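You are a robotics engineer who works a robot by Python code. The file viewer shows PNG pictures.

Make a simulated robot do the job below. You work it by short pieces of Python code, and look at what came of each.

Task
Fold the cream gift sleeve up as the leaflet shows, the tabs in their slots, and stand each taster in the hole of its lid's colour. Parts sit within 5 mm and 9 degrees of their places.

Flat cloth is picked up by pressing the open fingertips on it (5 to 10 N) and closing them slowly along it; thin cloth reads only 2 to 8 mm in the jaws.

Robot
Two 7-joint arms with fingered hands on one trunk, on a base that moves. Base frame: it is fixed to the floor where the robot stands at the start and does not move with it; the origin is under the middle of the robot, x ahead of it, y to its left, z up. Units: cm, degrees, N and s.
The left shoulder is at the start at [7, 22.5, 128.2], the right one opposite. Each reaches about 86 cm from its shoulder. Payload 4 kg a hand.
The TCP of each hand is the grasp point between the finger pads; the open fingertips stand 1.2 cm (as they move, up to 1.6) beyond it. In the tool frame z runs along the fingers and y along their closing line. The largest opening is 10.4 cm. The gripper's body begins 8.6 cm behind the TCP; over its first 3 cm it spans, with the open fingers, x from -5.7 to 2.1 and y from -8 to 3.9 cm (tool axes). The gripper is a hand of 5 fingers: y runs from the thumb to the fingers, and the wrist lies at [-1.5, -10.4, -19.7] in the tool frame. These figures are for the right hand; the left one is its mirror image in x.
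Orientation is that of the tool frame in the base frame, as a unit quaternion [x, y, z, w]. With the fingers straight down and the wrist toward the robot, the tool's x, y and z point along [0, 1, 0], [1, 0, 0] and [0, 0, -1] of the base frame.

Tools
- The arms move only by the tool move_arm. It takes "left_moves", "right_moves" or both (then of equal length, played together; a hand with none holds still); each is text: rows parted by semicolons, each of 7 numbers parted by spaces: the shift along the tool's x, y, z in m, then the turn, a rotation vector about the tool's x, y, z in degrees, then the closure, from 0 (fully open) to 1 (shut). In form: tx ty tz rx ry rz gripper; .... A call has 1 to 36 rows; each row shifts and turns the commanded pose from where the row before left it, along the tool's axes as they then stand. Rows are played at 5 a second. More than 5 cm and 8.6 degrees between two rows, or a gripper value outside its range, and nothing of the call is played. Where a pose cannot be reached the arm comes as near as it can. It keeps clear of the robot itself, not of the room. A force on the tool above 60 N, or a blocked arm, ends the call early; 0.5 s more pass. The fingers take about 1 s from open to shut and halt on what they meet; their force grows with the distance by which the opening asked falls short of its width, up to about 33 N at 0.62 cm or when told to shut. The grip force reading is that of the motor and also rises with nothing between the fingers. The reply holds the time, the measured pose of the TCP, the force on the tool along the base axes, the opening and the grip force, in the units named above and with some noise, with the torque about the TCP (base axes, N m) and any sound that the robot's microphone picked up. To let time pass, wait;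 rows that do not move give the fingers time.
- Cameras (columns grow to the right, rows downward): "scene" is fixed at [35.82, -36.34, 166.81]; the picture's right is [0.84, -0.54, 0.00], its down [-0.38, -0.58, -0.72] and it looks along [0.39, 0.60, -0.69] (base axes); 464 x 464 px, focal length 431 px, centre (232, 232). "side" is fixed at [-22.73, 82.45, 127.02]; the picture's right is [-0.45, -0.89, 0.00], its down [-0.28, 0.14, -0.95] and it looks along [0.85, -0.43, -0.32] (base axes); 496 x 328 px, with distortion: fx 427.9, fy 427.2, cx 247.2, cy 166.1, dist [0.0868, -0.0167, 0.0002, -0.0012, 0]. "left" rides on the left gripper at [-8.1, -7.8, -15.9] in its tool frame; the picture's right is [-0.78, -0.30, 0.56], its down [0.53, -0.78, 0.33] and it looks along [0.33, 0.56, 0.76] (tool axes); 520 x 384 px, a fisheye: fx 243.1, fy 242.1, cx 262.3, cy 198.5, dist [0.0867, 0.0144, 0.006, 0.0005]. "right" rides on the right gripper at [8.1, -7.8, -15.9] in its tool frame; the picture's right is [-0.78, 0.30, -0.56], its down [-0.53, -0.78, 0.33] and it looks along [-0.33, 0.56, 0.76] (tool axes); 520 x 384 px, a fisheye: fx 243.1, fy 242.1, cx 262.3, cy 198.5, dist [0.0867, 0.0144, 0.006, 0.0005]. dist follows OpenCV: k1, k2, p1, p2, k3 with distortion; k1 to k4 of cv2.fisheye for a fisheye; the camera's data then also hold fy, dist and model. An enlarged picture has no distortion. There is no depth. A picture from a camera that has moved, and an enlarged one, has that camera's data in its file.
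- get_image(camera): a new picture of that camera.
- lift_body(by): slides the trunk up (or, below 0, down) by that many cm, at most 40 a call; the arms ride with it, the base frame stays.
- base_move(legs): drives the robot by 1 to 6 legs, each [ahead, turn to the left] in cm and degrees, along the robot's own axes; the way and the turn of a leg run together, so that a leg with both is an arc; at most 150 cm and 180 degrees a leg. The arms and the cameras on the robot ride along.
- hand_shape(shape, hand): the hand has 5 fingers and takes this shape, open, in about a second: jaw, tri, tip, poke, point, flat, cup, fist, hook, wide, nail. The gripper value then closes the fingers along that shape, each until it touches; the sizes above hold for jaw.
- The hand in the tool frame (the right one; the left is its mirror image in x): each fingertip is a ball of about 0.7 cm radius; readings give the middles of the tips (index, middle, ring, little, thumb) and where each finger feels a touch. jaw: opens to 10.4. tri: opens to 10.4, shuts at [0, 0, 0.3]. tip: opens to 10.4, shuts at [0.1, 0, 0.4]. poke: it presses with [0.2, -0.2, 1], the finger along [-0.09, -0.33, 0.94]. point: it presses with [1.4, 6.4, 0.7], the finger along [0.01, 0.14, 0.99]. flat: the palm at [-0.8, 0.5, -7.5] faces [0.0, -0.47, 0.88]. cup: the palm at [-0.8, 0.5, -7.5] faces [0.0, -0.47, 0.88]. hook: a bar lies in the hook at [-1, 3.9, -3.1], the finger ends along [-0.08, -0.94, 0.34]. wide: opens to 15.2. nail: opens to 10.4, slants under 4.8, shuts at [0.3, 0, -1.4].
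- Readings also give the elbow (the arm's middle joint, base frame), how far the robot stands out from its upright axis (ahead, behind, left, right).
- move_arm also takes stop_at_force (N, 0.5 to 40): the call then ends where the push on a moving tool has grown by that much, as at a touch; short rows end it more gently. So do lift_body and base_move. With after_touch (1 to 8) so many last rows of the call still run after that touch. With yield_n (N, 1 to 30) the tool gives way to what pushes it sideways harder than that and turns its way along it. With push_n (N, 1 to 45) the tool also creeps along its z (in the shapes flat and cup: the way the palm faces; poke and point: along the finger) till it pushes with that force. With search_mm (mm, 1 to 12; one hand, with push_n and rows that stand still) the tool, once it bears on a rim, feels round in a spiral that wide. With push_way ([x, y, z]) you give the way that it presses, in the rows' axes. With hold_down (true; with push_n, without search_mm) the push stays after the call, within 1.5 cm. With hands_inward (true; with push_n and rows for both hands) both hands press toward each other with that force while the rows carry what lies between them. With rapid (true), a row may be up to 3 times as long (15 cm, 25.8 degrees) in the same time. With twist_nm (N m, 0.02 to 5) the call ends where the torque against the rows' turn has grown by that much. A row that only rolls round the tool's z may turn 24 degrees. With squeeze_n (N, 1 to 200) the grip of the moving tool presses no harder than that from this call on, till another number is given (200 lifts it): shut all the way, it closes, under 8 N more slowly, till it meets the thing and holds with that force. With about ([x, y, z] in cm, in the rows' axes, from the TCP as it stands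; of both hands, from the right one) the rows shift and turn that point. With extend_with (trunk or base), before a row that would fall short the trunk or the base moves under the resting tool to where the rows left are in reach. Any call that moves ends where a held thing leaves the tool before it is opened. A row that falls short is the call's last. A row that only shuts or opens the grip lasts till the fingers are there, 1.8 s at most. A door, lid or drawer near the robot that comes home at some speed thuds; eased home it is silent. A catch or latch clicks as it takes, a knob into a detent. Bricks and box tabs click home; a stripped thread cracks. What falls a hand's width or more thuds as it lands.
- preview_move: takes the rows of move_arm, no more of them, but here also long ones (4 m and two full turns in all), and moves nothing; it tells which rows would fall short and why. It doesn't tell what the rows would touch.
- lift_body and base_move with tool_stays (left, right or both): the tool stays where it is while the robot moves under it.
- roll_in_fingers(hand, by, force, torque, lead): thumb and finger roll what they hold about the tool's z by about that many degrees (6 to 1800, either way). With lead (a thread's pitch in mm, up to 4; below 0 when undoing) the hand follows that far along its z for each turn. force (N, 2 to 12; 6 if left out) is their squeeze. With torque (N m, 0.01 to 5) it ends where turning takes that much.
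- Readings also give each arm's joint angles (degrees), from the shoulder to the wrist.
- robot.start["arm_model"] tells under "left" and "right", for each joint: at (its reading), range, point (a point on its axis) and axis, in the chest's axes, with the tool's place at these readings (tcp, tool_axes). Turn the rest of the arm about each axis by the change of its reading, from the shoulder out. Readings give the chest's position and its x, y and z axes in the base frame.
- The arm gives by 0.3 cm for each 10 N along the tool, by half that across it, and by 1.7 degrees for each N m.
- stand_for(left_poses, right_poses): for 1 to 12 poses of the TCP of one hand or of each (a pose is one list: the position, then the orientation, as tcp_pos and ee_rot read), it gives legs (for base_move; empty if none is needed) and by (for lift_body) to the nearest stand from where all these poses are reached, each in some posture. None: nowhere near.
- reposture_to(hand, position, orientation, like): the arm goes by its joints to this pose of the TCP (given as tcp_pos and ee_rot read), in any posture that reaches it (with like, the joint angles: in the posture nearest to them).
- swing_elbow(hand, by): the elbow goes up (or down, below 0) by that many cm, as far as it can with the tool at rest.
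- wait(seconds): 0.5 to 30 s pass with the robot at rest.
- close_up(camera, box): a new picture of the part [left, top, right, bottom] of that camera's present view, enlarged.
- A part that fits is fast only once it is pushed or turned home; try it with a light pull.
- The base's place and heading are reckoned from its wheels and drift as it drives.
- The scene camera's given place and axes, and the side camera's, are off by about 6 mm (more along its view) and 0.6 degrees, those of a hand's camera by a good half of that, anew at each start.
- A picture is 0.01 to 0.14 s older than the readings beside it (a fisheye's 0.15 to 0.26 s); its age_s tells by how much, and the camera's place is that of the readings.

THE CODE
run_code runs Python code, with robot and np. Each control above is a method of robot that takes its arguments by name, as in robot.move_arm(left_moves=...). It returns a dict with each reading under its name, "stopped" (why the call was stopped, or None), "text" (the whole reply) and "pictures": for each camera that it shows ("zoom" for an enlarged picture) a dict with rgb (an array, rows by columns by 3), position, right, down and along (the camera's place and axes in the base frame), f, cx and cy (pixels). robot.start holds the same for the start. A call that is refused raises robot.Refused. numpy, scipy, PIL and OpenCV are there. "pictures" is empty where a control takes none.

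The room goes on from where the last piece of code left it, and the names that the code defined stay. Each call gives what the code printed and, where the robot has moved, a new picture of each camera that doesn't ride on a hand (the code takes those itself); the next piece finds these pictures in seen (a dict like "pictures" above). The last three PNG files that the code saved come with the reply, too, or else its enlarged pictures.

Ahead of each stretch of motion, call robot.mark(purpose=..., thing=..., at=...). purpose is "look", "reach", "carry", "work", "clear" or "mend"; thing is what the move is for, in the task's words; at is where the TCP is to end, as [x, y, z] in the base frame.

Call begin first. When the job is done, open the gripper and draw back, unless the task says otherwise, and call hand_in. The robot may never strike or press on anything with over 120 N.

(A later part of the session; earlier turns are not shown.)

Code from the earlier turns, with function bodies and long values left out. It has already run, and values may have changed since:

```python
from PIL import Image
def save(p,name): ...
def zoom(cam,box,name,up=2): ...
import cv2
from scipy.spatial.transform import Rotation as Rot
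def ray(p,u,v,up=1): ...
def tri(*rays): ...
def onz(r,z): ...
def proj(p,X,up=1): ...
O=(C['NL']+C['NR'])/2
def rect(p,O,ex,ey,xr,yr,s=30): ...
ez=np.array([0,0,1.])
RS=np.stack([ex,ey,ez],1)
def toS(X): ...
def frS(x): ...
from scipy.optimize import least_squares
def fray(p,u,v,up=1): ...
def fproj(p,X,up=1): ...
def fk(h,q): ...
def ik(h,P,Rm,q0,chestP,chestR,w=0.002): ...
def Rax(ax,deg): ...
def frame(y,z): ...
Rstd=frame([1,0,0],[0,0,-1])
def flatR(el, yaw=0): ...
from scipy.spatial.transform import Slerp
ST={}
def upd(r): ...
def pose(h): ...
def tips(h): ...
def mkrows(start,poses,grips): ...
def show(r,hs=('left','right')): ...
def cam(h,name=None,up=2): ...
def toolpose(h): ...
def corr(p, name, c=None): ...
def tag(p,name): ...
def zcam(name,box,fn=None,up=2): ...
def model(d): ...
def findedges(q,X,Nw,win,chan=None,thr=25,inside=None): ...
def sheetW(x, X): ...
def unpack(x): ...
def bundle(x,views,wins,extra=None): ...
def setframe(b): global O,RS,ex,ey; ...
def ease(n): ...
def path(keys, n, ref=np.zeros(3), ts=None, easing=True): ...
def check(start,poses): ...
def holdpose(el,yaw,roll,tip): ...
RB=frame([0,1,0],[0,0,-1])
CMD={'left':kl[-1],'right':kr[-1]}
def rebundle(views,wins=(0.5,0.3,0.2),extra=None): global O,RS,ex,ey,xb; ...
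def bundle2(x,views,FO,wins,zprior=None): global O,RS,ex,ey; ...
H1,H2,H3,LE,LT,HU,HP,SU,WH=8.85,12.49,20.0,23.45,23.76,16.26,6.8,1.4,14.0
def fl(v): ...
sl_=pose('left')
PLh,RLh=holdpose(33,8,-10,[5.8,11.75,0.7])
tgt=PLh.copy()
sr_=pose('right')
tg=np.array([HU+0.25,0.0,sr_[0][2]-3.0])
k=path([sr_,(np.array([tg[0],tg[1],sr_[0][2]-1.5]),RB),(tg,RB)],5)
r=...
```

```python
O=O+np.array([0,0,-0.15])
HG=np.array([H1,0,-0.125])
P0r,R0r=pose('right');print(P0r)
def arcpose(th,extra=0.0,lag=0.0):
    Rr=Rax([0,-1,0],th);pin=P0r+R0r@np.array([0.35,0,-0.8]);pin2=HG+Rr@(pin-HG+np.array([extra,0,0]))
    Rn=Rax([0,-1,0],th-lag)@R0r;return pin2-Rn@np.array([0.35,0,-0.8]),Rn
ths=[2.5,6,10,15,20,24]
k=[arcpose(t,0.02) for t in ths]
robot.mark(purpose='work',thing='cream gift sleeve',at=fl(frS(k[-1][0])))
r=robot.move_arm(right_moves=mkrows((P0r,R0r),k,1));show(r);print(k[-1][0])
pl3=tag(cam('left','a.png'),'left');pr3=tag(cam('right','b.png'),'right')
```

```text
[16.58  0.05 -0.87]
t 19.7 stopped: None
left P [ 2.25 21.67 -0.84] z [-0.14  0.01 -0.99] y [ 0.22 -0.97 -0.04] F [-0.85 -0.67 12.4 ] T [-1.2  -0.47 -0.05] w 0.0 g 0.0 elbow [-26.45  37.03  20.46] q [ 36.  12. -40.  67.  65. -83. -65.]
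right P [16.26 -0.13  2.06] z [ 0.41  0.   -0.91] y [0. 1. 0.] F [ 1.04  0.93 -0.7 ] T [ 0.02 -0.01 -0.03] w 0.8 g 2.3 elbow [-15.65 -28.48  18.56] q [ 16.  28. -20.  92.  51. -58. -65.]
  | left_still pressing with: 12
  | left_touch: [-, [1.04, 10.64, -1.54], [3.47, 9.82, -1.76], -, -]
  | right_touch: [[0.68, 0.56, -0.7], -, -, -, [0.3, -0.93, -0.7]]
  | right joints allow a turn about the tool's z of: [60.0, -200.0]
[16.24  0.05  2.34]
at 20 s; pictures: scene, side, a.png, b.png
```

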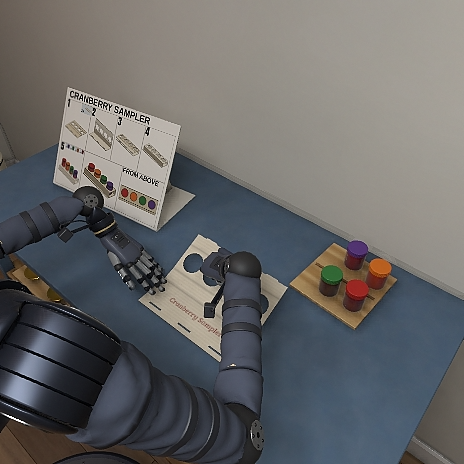

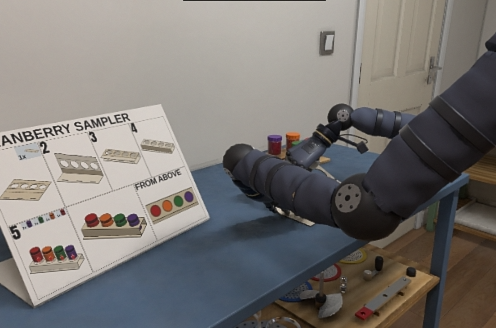

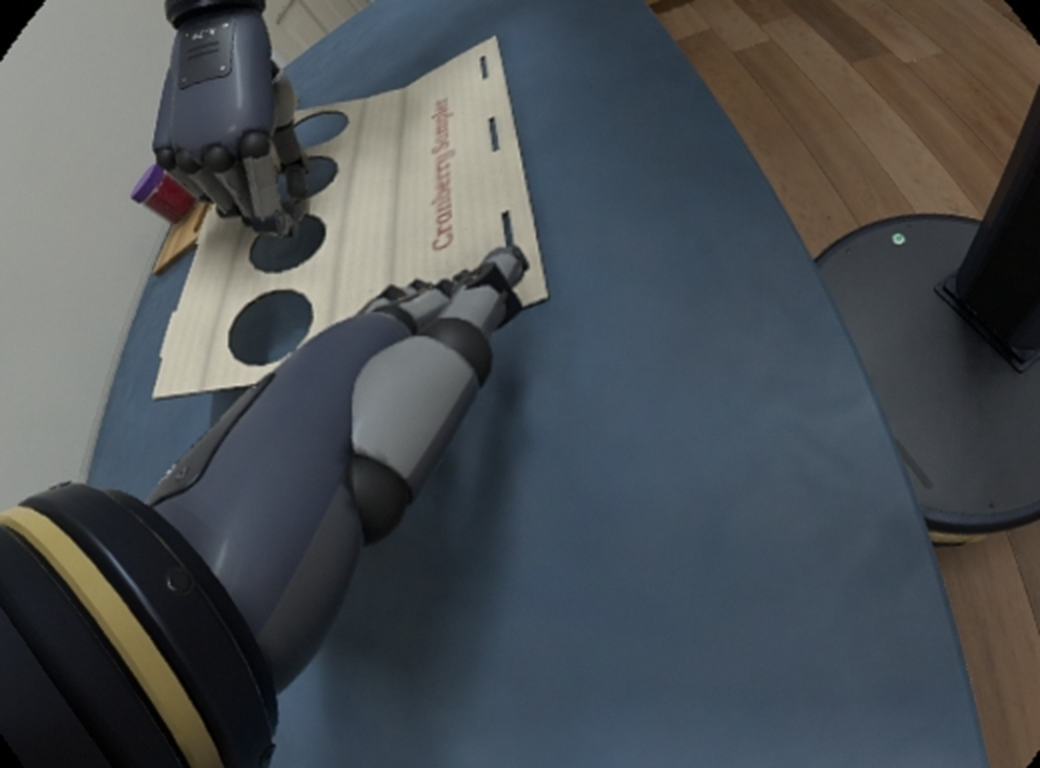

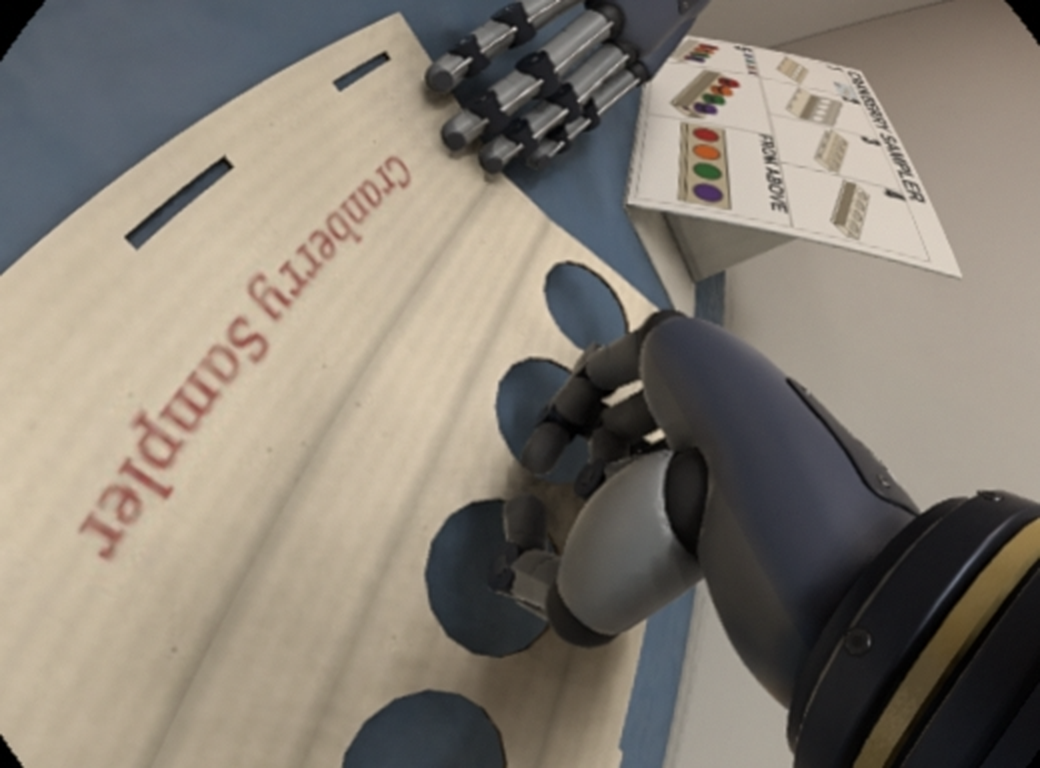

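```python
TH=0.25;PL=[H2-H1,H3-H2,LE-H3]
def panels(x):
    # x: du,dv,yaw,a1,a2,a3 [,dw] -> list of (origin, t, n) in the sleeve frame, mid plane
    Rz=Rax(ez,x[2]) if x[2]!=0 else np.eye(3);o=np.array([x[0],x[1],-TH/2+(x[6] if len(x)>6 else 0)]);out=[];th=0
    for i,ln in enumerate([H1]+PL):
        if i: th+=np.radians(x[2+i])
        t=Rz@np.array([np.cos(th),0,np.sin(th)]);n=Rz@np.array([-np.sin(th),0,np.cos(th)]);out.append((o,t,n,Rz[:,1]));o=o+t*ln
    return out
def localedges():
    E=[]
    for v in np.linspace(-.95,.95,24): E.append((0,0,v*WH,-1,0))
    for i,ln in enumerate([H1]+PL):
        for a in np.arange(0.4,ln-0.2,0.6):
            for s in(-1,1): E.append((i,a,s*WH,0,s))
    for v in (-13.4,-12.6,-11.9,-7,-6,-5,-4,-3,3,4,5,6,7,11.9,12.6,13.4): E.append((3,PL[2],v,1,0))
    for c in(-9.5,0,9.5):
        for v in(-1,0,1):
            E.append((3,LT-H3,c+v,1,0));E.append((0,SU-0.21,c+v,1,0));E.append((0,SU+0.21,c+v,-1,0))
    for k in(-1.5,-.5,.5,1.5):
        for a in (np.arange(16)+.5)*np.pi/8:
            c,s=np.cos(a),np.sin(a);E.append((2,HU-H2+2.68*c,k*HP+2.68*s,-c,-s))
    return np.array(E)
LEd=localedges()
def art(x,camS):
    pn=panels(x);X=np.zeros((len(LEd),3));N=X.copy();T=X.copy()
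    for i,(o,t,n,vv) in enumerate(pn):
        m=LEd[:,0]==i;sg=np.sign((camS-o)@n);e=LEd[m]
        X[m]=o+e[:,1:2]*t+e[:,2:3]*vv+sg*n*TH/2;N[m]=e[:,3:4]*t+e[:,4:5]*vv;T[m]=np.cross(N[m],n)
    return X,N,T
def visible(x,X,camS):
    vis=np.ones(len(X),bool);lens=[H1]+PL
    for i,(o,t,n,vv) in enumerate(panels(x)):
        d=X-camS;lam=((o-camS)@n)/(d@n+1e-12);Y=camS+lam[:,None]*d-o;a=Y@t;b=Y@vv
        hit=(lam>0)&(lam<0.995)&(a>0)&(a<lens[i])&(abs(b)<WH)&(LEd[:,0]!=i)
        if i==2:
            for k in(-1.5,-.5,.5,1.5): hit&=np.hypot(a-(HU-H2),b-k*HP)>2.6
        vis&=~hit
    return vis
cream=lambda c: c[0]>55 and c[0]>c[2]+5 and c[1]>0.8*c[0]
def fitart(x,pics,wins=(1.0,0.6,0.35,0.2),prior=(0.5,0.5,2,30,30,30,0.1),verbose=True,thr=14):
    x=np.array(x,float);xp=x.copy();qs=[corr(p,p['name']) for p in pics]
    for win in wins:
        E=[]
        for q in qs:
            cS=toS(q['position']);X,N,T=art(x,cS);vis=np.where(visible(x,X,cS)&((O+X@RS.T-q['position'])@q['along']>1))[0]
            i,e,n=findedges(q,O+X[vis]@RS.T,np.array([N[vis]@RS.T,T[vis]@RS.T]),max(1.5,win*q['f']/np.linalg.norm(X.mean(0)-cS)),inside=cream,thr=thr)
            E.append((vis[i],e,n))
        def f(x):
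            res=[(x-xp)/np.array(prior)]
            for q,(i,e,n) in zip(qs,E):
                if len(i)==0: continue
                cS=toS(q['position']);X,_,_=art(x,cS);rr=np.sum((fproj(q,O+X[i]@RS.T)-e)*n,1)*np.linalg.norm(X[i]-cS,axis=1)/q['f']/0.06
                res.append(np.sign(rr)*np.sqrt(2*np.log1p(rr**2/2))*0.6)
            return np.concatenate(res)
        s=least_squares(f,x);x=s.x
    if verbose: print('du dv yaw a1 a2 a3 dw',x,'sd',np.sqrt(np.diag(np.linalg.inv(s.jac.T@s.jac))),'n',[np.bincount(LEd[e[0],0].astype(int),minlength=4) for e in E])
    return x
def overlay(p,x,fn,up=2,extra=None):
    q=corr(p,p['name']);cS=toS(q['position']);X,_,_=art(x,cS);vis=visible(x,X,cS)&((O+X@RS.T-q['position'])@q['along']>1)
    im=np.array(Image.fromarray(p['rgb']).resize((p['rgb'].shape[1]*up,p['rgb'].shape[0]*up),Image.LANCZOS))
    for a,i in zip(fproj(q,O+X[vis]@RS.T,up),LEd[vis,0]):
        if abs(a).max()<5000: cv2.circle(im,(int(round(a[0])),int(round(a[1]))),2,[(255,0,0),(0,255,0),(255,255,0),(255,0,255)][int(i)],-1)
    if extra is not None:
        for a in fproj(q,O+np.array(extra)@RS.T,up): cv2.drawMarker(im,(int(round(a[0])),int(round(a[1]))),(0,255,255),cv2.MARKER_CROSS,12,1)
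    Image.fromarray(im).save(fn)
za=zcam('left',[60,5,290,235])
xs=fitart([0,0,0,23,0,0,0],[za,pr3]);overlay(za,xs,'a.png')
z=zcam('right',[215,190,315,290],'b.png')
r=robot.wait(seconds=0.5) if False else None
```

```text
du dv yaw a1 a2 a3 dw [ 0.05 -0.15  0.1  17.1   7.69  0.41  0.14] sd [0.01 0.03 0.07 0.46 0.72 0.84 0.02] n [array([56,  6, 63, 19]), array([34,  6, 51,  6])]
at 20 s; pictures: a.png, b.png
```

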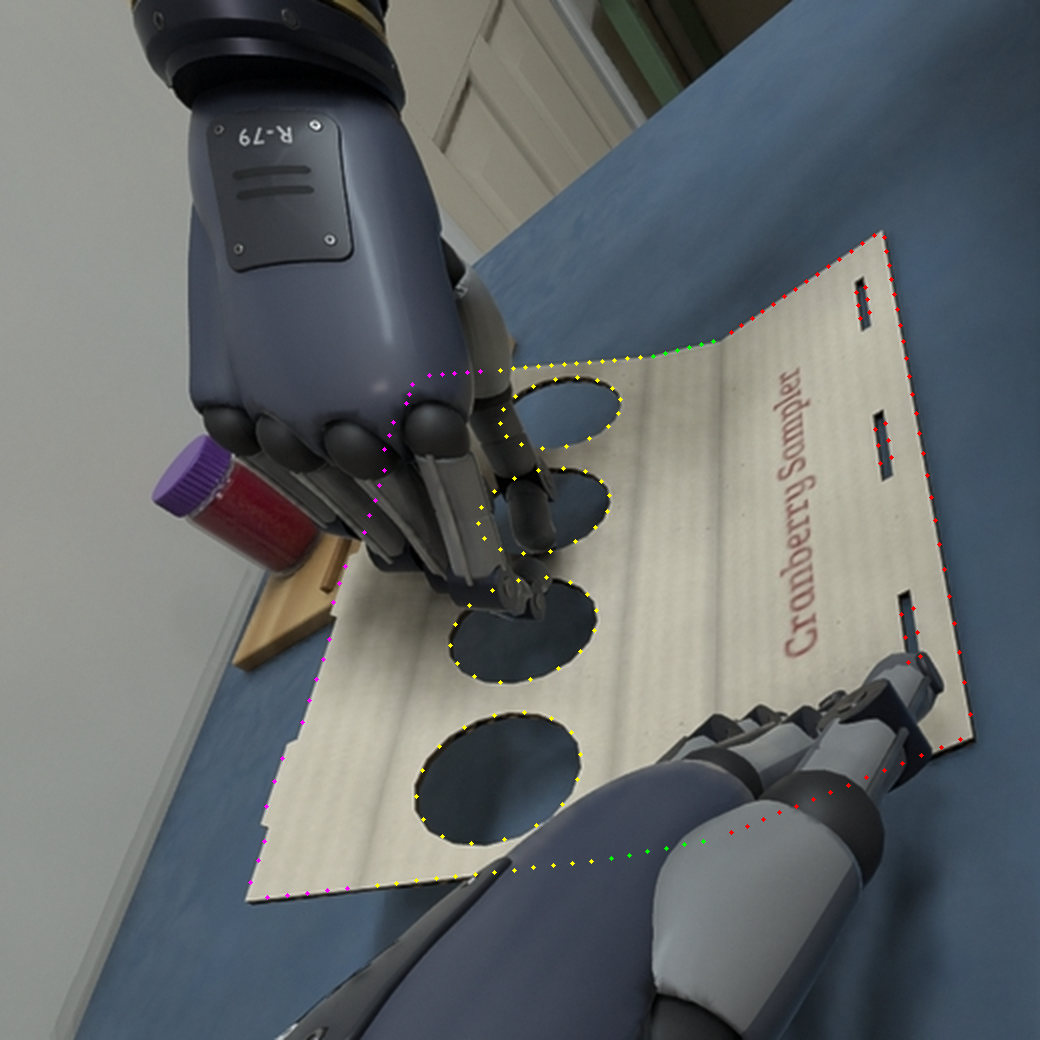

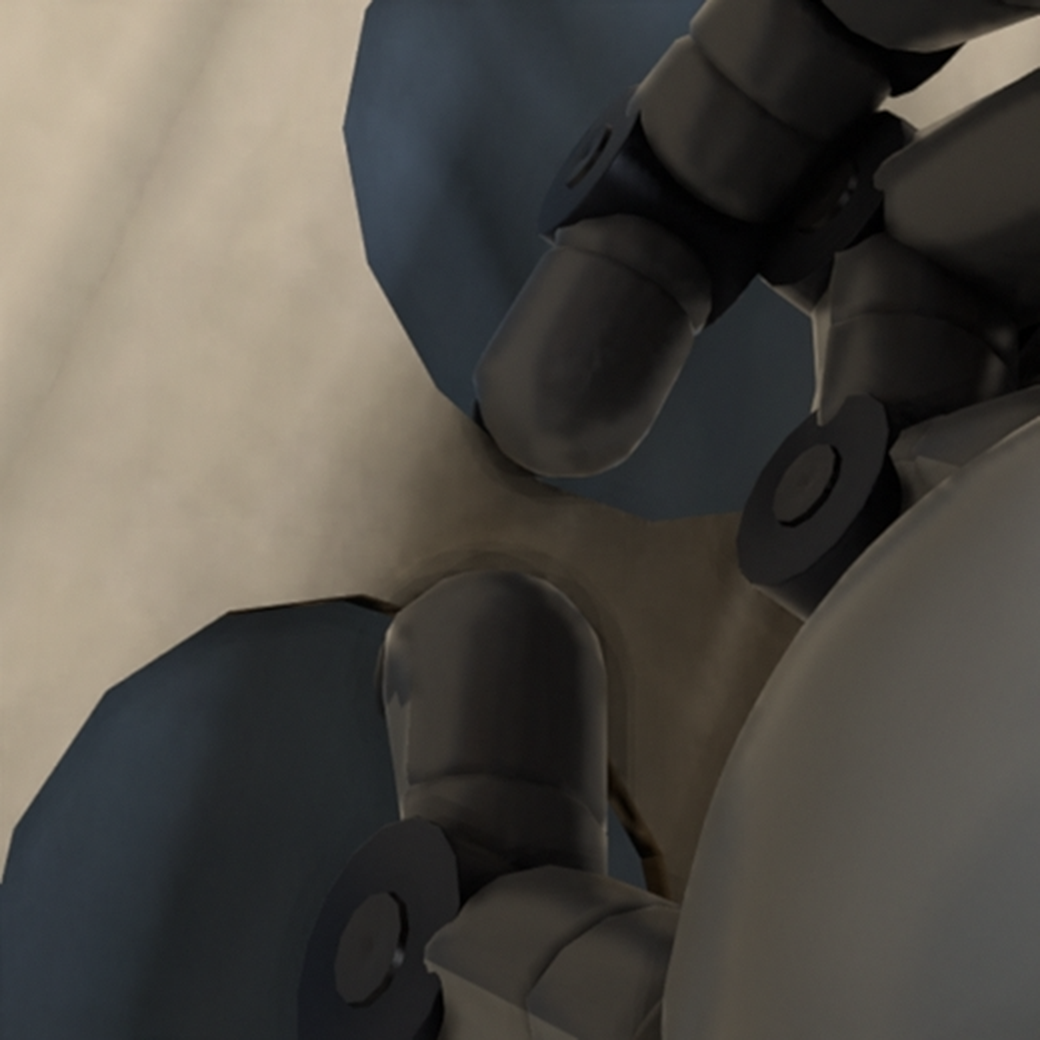

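```python
sr_=pose('right');pinT=np.array([0.35,0,-0.8]);pin=sr_[0]+sr_[1]@pinT-HG;th0=np.degrees(np.arctan2(pin[2],pin[0]));r0=np.hypot(pin[0],pin[2]);print(th0,r0)
def arc2(th,hand,rad,v=-0.05):
    Rn=Rax([0,-1,0],hand)@RB;p=HG+np.array([rad*np.cos(np.radians(th)),v,rad*np.sin(np.radians(th))]);return p-Rn@pinT,Rn
e=ease(13);k=[arc2(th0+(85-th0)*t,24+(68-24)*(1-(1-t)**1.5),r0+(7.37-r0)*min(1,3*t)) for t in e]
print(check(sr_,k));R_=mkrows(sr_,k,1)
pv=robot.preview_move(right_moves=R_);print(pv['text'].split('\n')[0])
robot.mark(purpose='work',thing='cream gift sleeve',at=fl(frS(k[-1][0])))
r=robot.move_arm(right_moves=R_,squeeze_n=6);show(r);print(k[-1][0])
pl3=tag(cam('left'),'left');pr3=tag(cam('right','b.png'),'right')
za=zcam('left',[40,5,290,255])
xs=fitart([0.05,-0.1,0.1,81,8,0,0.1],[za,pr3]);overlay(za,xs,'a.png')
```

```text
22.257814770797264 7.308244010010194
(np.float64(0.87), np.float64(5.31))
every row is in reach
t 22.8 stopped: stopped in row 13 (right hand): the held thing left the tool; the commanded pose is now the measured one
left P [ 2.19 21.56 -0.72] z [-0.14  0.01 -0.99] y [ 0.22 -0.98 -0.04] F [-0.03  0.22 11.4 ] T [-1.15 -0.44 -0.06] w 0.0 g 0.0 elbow [-26.31  36.93  20.7 ] q [ 36.  12. -40.  67.  65. -83. -65.]
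right P [10.74  0.    7.27] z [ 0.92  0.   -0.38] y [-0.  1.  0.] F [-0.38  0.12  0.2 ] T [ 0.01 -0.03 -0.01] w 0.0 g 2.2 elbow [-30.38 -30.42  15.74] q [-13.  22. -16. 114.  13. -22. -72.]
  | left_still pressing with: 12
  | left_touch: [-, [1.11, 10.61, -1.51], [3.3, 9.81, -1.84], -, -]
  | right joints allow a turn about the tool's z of: [90.0, -140.0]
  | stopped in row 13 (right hand): the held thing left the tool; the commanded pose is now the measured one
[10.37 -0.05  7.24]
du dv yaw a1 a2 a3 dw [ -0.02  -0.26  -0.45  88.66 -14.92  57.64   0.1 ] sd [0.02 0.04 0.09 1.46 2.49 1.15 0.02] n [array([56,  0,  5,  1]), array([44,  0, 15,  5])]
at 23 s; pictures: scene, side, b.png, a.png
```

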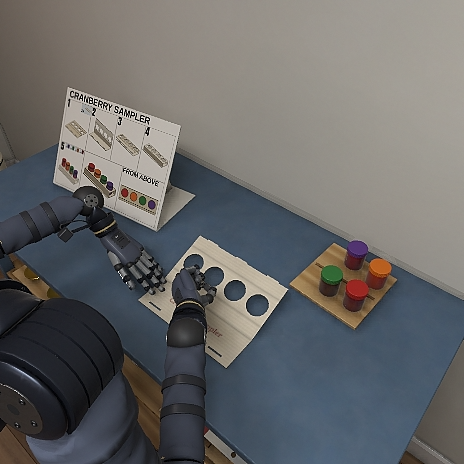

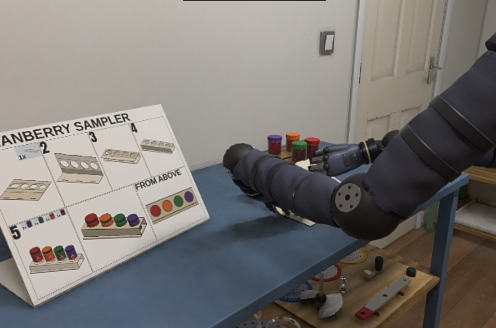

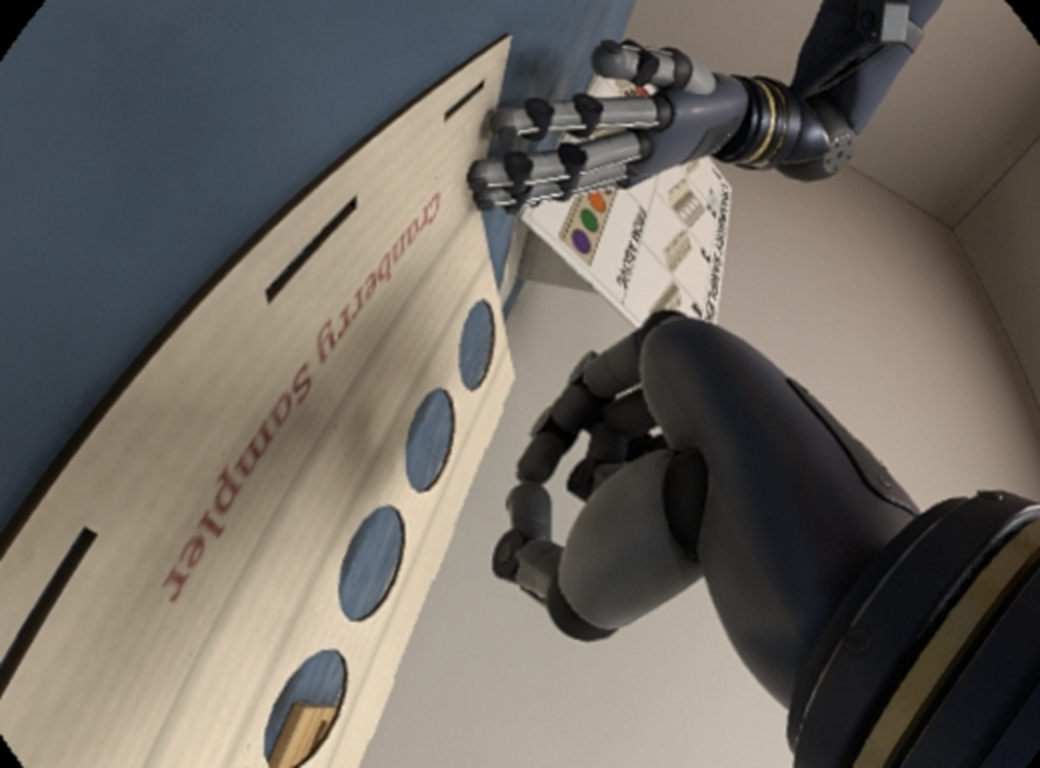

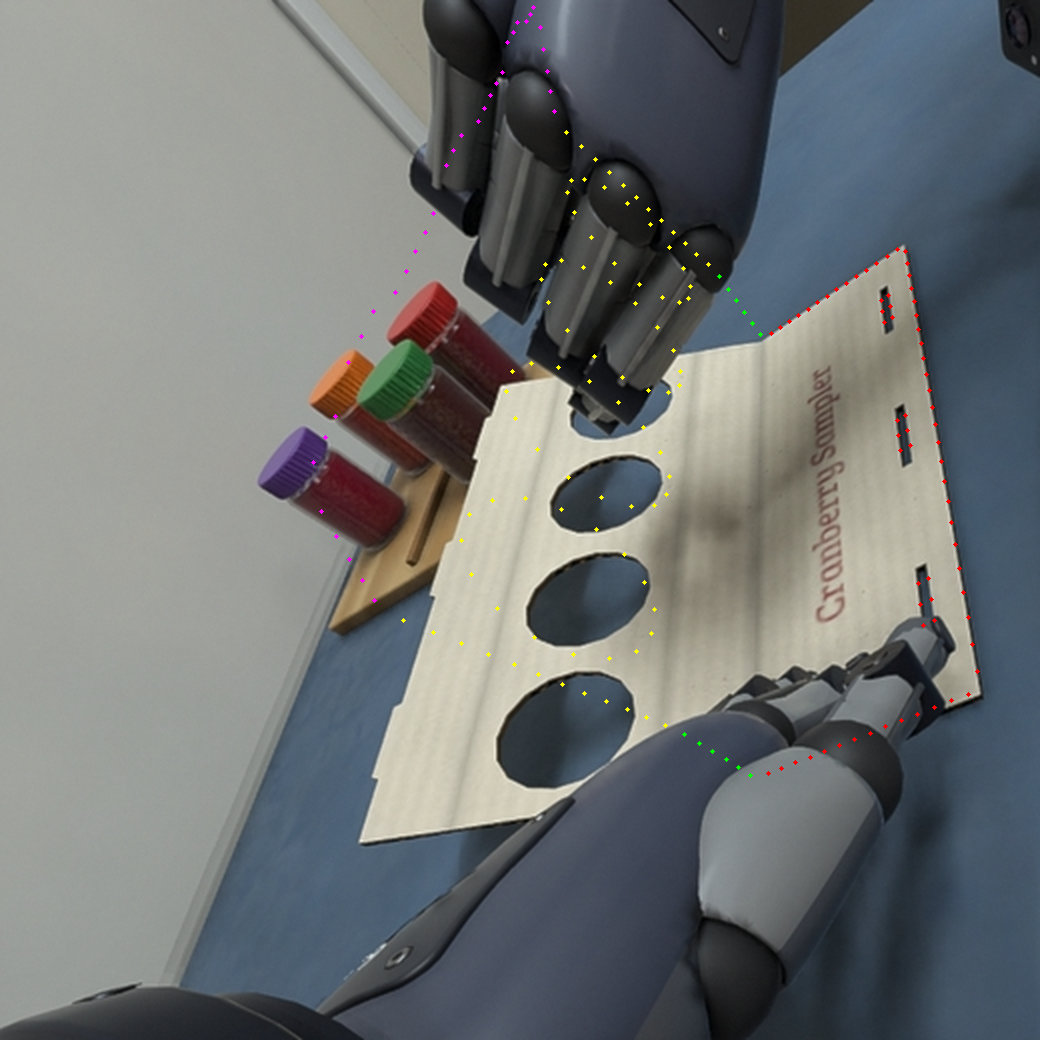

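```python
scn=zcam('scene',[130,220,300,390])
xs=fitart([0.0,-0.15,0.0,19,2,0,0.1],[za,pr3]);overlay(za,xs,'a.png');overlay(scn,xs,'b.png')
for o,t,n,vv in panels(xs): print(o,t)
print(panels(xs)[3][0]+panels(xs)[3][1]*PL[2])
```

```text
du dv yaw a1 a2 a3 dw [-0.02 -0.16 -0.44 20.61 -0.63  0.78  0.12] sd [0.01 0.03 0.07 0.41 0.62 0.62 0.02] n [array([56,  6, 66, 35]), array([43,  6, 73, 28])]
[-0.02 -0.16 -0.  ] [ 1.   -0.01  0.  ]
[ 8.83 -0.23 -0.  ] [ 0.94 -0.01  0.35]
[12.24 -0.25  1.28] [ 0.94 -0.01  0.34]
[19.29 -0.31  3.84] [ 0.94 -0.01  0.35]
[22.52 -0.33  5.07]
at 23 s; pictures: a.png, b.png
```

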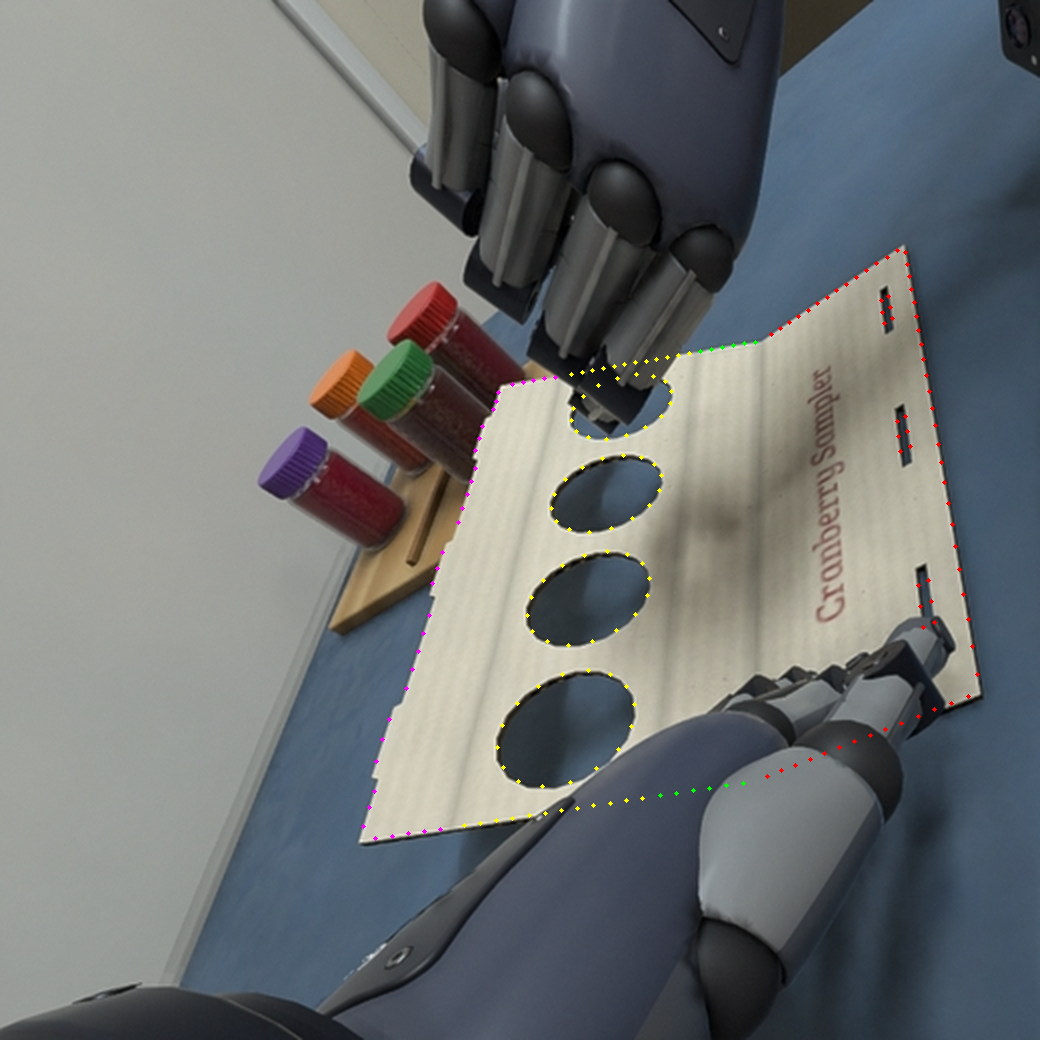

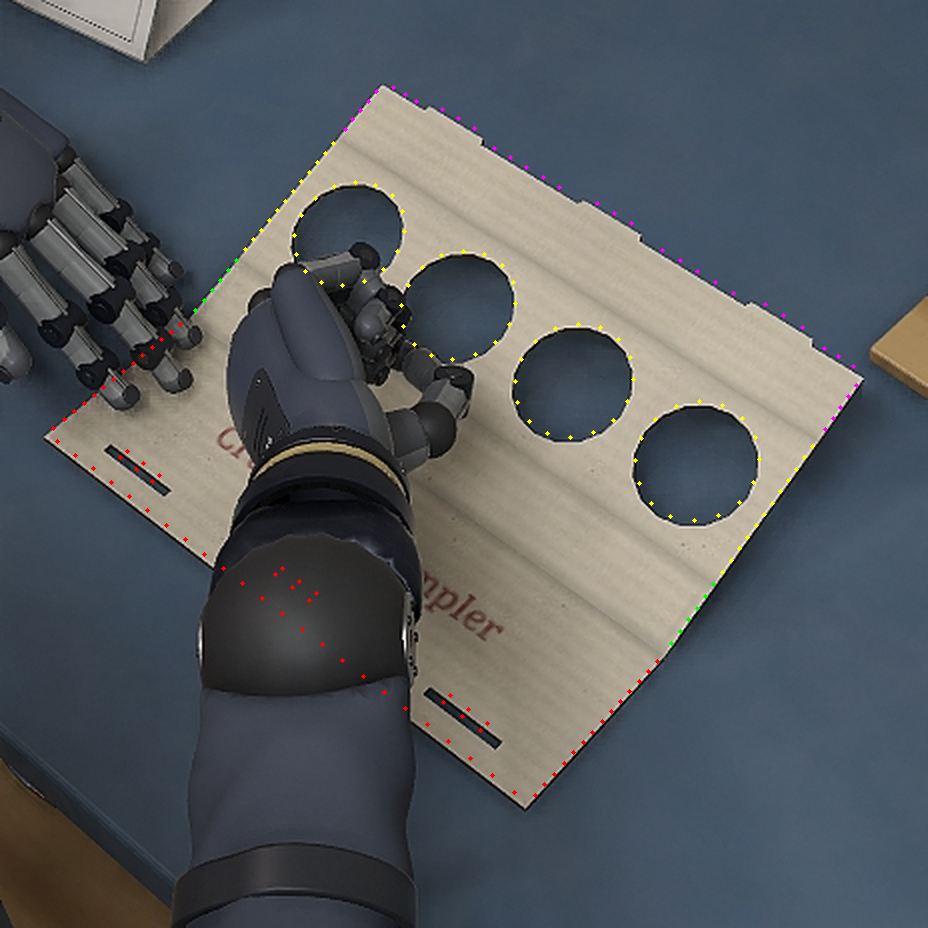

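```python
setframe([xs[0],xs[1],xs[6],xs[2]]);xs=np.array([0,0,0,xs[3],xs[4],xs[5],0])
def Rb(beta): return Rax([0,1,0],beta)@Rstd   # beta>0: fingers lean toward the robot
print(Rb(25)[:,2])
MID=np.array([-1.12,5.86,0.39]);THB=np.array([-0.05,-5.92,0.2])
def pushpose(a1,a2,a3,beta,ell=1.6,v=4.0,ref=MID,rad=0.72):
    o,t,n,_=panels([0,0,0,a1,a2,a3,0])[3];E=o+t*PL[2];R=Rb(beta);f=R[:,2]
    if f@n<0 and a1+a2+a3<120: c=E-n*0.1+R[:,1]*(rad+0.1)+ell*f
    else: c=E-ell*t-(rad+0.125)*n
    c[1]=v;return c-R@ref,R
K0=pushpose(20.6,0,0,25);print(K0[0],K0[0]+K0[1]@MID)
sr_=pose('right')
kA=path([sr_,(np.array([13,1.5,12.5]),Slerp([0,1],Rot.from_matrix([sr_[1],K0[1]]))(0.5).as_matrix()),(K0[0]+[3.0,0,5.0],Slerp([0,1],Rot.from_matrix([sr_[1],K0[1]]))(0.93).as_matrix()),(K0[0]+[1.0,0,-0.4],K0[1])],24,ts=[0,0.42,0.8,1])
print(check(sr_,kA))
JAW=np.array(robot.start['right_fingertips'])
def clear(P,R,pts,x):
    best=99
    for T in P+pts@R.T:
        for (o,t,n,vv),ln in zip(panels(x),[H1,PL[0],PL[1],PL[2]+0.3]):
            d=T-o;c=o+np.clip(d@t,0,ln)*t+np.clip(d@vv,-WH,WH)*vv;best=min(best,np.linalg.norm(T-c)-0.85)
    return best
print([round(clear(P,R,JAW,xs),1) for P,R in kA])
def stateB(th): # total angle of the top panel -> crease angles while pushed
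    a2=min(12,(th-20.6)*0.4);a1=th-a2
    if a1>95: a1=95;a2=th-95
    return a1,a2,min(3,(th-20.6)*0.1)
kB=[pushpose(*stateB(t),np.interp(t,[20,80,120],[25,10,0])) for t in np.linspace(20.6,180,30)]
print(check(kA[-1],kB))
for name,kk in(('A',kA),('A+B',kA[1::2]+kB[::2]+kB[-1:])):
    pv=robot.preview_move(right_moves=mkrows(sr_,kk,0));print(name,pv['text'])
```

```text
[-0.42  0.   -0.91]
[17.47  5.12  5.95] [22.62  4.    3.12]
(np.float64(1.7), np.float64(7.89))
[np.float64(5.0), np.float64(5.4), np.float64(5.9), np.float64(6.5), np.float64(7.0), np.float64(7.5), np.float64(7.9), np.float64(8.1), np.float64(8.2), np.float64(8.0), np.float64(7.6), np.float64(6.8), np.float64(5.9), np.float64(5.0), np.float64(4.5), np.float64(4.3), np.float64(4.0), np.float64(3.6), np.float64(2.8), np.float64(1.9), np.float64(1.1), np.float64(0.8), np.float64(1.1), np.float64(0.8)]
(np.float64(1.35), np.float64(1.37))
A every row is in reach
right fingertips at the last pose, as now bent (base frame): [[73.1, 27.3, 88.9], [74.1, 26.3, 92.4], [74.6, 24.7, 93.2], [75.1, 23.7, 93.8], [72.2, 26.8, 89.5]]
A+B every row is in reach
right fingertips at the last pose, as now bent (base frame): [[48.6, 19.6, 88.3], [48.1, 18.2, 91.8], [48.3, 16.4, 92.5], [48.5, 15.4, 93.2], [47.5, 19.0, 88.5]]
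at 23 s; pictures: scene, side
```

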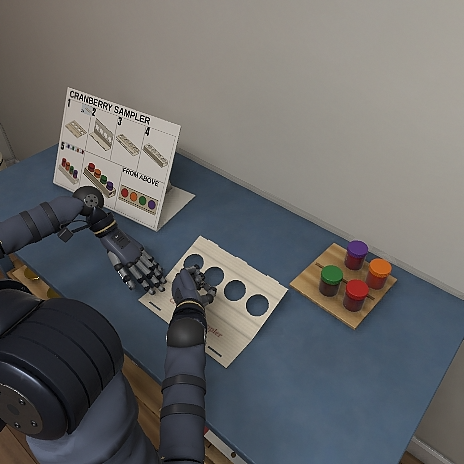

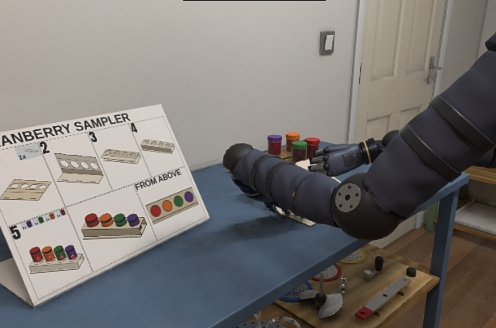

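```python
robot.mark(purpose='mend',thing='cream gift sleeve',at=fl(frS(kA[-1][0])))
r=robot.hand_shape(shape='jaw',hand='right');upd(r)
r=robot.move_arm(right_moves=mkrows(pose('right'),kA,0));show(r);print(kA[-1][0]);print(tips('right'))
pr3=tag(cam('right','b.png'),'right')
za=zcam('left',[40,5,290,255])
xs=fitart(xs,[za,pr3]);overlay(za,xs,'a.png')
```

```text
t 29.1 stopped: None
left P [ 2.11 21.7  -0.89] z [-0.15  0.01 -0.99] y [ 0.22 -0.97 -0.04] F [ 0.17 -0.47 11.9 ] T [-1.16 -0.4  -0.04] w 0.0 g 0.1 elbow [-26.42  36.89  20.28] q [ 36.  12. -40.  67.  64. -83. -65.]
right P [18.42  5.16  5.46] z [-0.42  0.   -0.91] y [ 0.91  0.   -0.42] F [0.19 0.26 0.1 ] T [-0.02 -0.04  0.  ] w 9.7 g 0.0 elbow [ -6.86 -14.71  21.95] q [ 40.  10. -25.  71.  16. -94.  38.]
  | left_still pressing with: 12
  | left_touch: [-, [1.16, 10.73, -1.6], -, -, -]
  | right joints allow a turn about the tool's z of: [60.0, -90.0]
[18.47  5.12  5.55]
[[23.61  5.77  2.8 ]
 [23.51  4.12  2.6 ]
 [23.85  2.41  2.96]
 [24.4   0.88  4.81]
 [13.06  5.11  7.93]]
du dv yaw a1 a2 a3 dw [-0.11  0.06  0.24 20.68 -0.82  0.22  0.03] sd [0.01 0.02 0.07 0.51 0.76 0.77 0.02] n [array([57,  6, 81, 31]), array([20, 12, 70, 17])]
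at 30 s; pictures: scene, side, b.png, a.png
```

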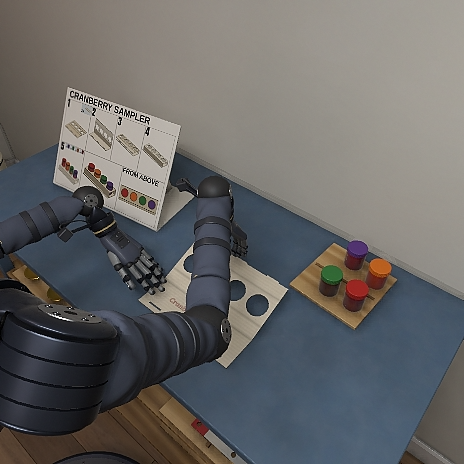

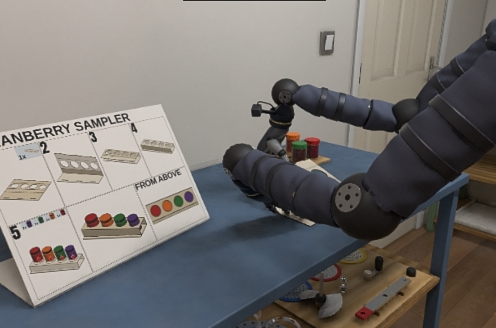

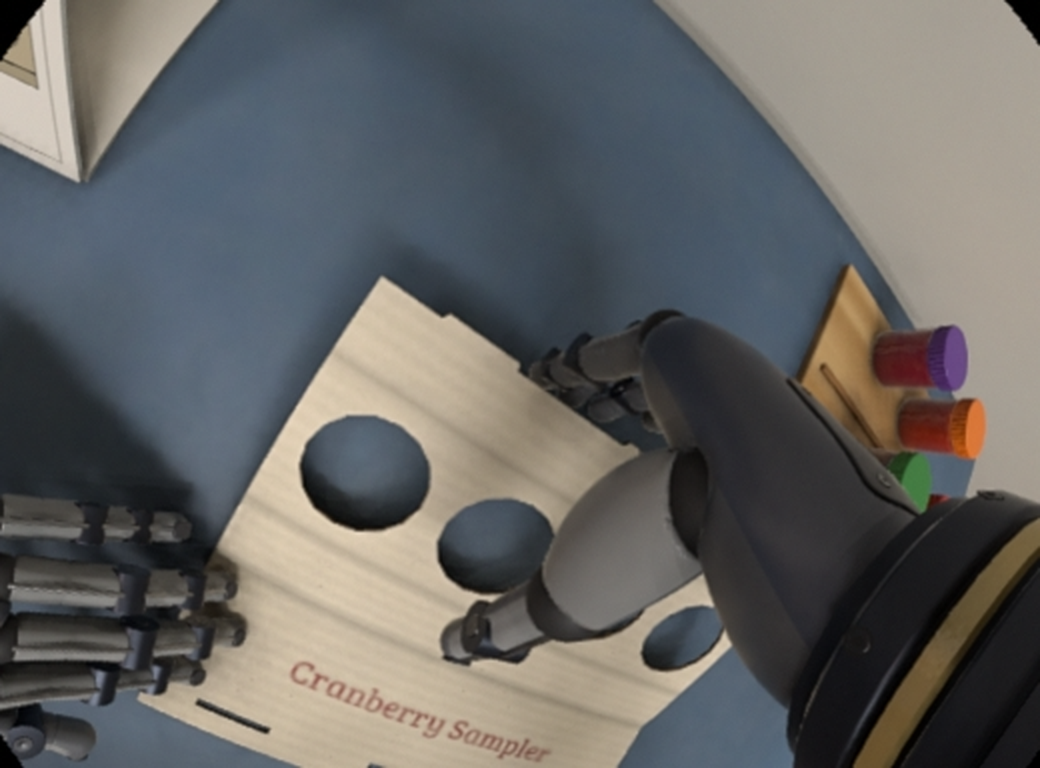

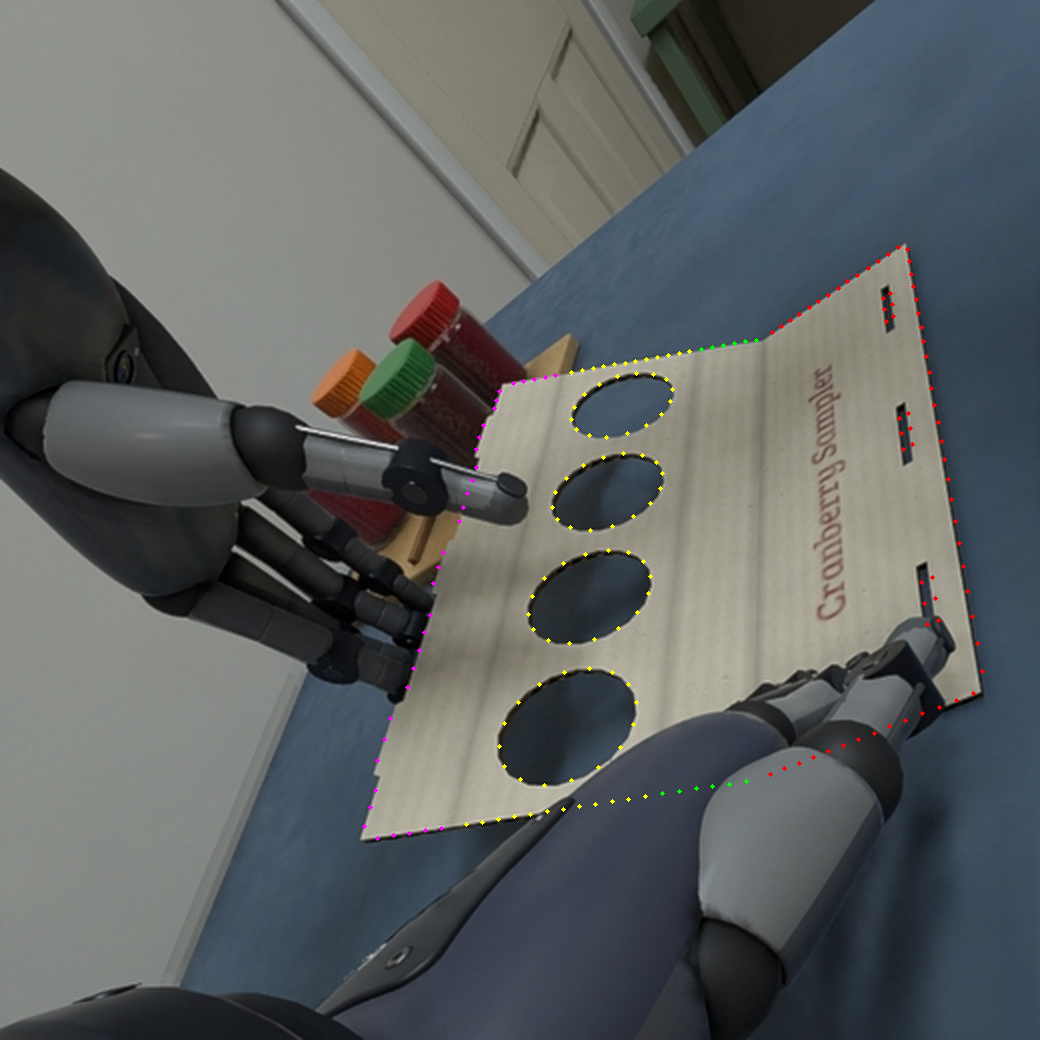

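```python
sr_=pose('right');CMD['right']=kA[-1]
ths=20.6+(100-20.6)*ease(14)
kB=[(K0[0]+[0.5,0,-0.25],K0[1]),K0]+[pushpose(*stateB(t),np.interp(t,[20,80,120],[25,10,0])) for t in ths]
print(check(sr_,kB))
robot.mark(purpose='work',thing='cream gift sleeve',at=fl(frS(kB[-1][0])))
r=robot.move_arm(right_moves=mkrows(sr_,kB,0));show(r);print(kB[-1][0]);print(tips('right'))
def look(x0_,box=[40,0,300,260],**kw):
    global pr3,za,xs,scn
    pr3=tag(cam('right'),'right');za=zcam('left',box)
    xs=fitart(x0_,[za,pr3],**kw);overlay(za,xs,'a.png');overlay(pr3,xs,'b.png');return xs
look([0,0,0,88,12,2,0])
```

```text
(np.float64(1.86), np.float64(1.9))
t 33.7 stopped: None
left P [ 2.11 21.68 -0.89] z [-0.14  0.01 -0.99] y [ 0.23 -0.97 -0.04] F [-0.11 -1.33 11.7 ] T [-1.18 -0.42 -0.03] w 0.0 g 0.0 elbow [-26.64  36.83  20.75] q [ 36.  12. -40.  67.  65. -83. -65.]
right P [ 2.3   5.27 13.96] z [-0.09  0.   -1.  ] y [ 1.   -0.   -0.09] F [ 0.74 -0.65 -0.6 ] T [ 0.   -0.02 -0.03] w 9.52 g 0.0 elbow [-13.64 -20.83  17.17] q [  23.   17.  -40.  124.    1. -114.   58.]
  | left_still pressing with: 12
  | left_touch: [-, [1.15, 10.58, -1.46], -, -, -]
  | right joints allow a turn about the tool's z of: [0.0, -260.0]
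[ 2.28  5.12 13.8 ]
[[ 8.11  5.9  13.17]
 [ 8.05  4.2  12.97]
 [ 8.24  2.49 13.42]
 [ 8.14  0.95 15.34]
 [-3.58  5.24 14.49]]
du dv yaw a1 a2 a3 dw [-0.02  0.08 -0.09 88.32 11.15  1.01 -0.05] sd [0.01 0.02 0.05 0.41 0.65 0.82 0.01] n [array([56,  6, 76, 27]), array([38,  3, 47, 16])]
at 34 s; pictures: scene, side, a.png, b.png
```

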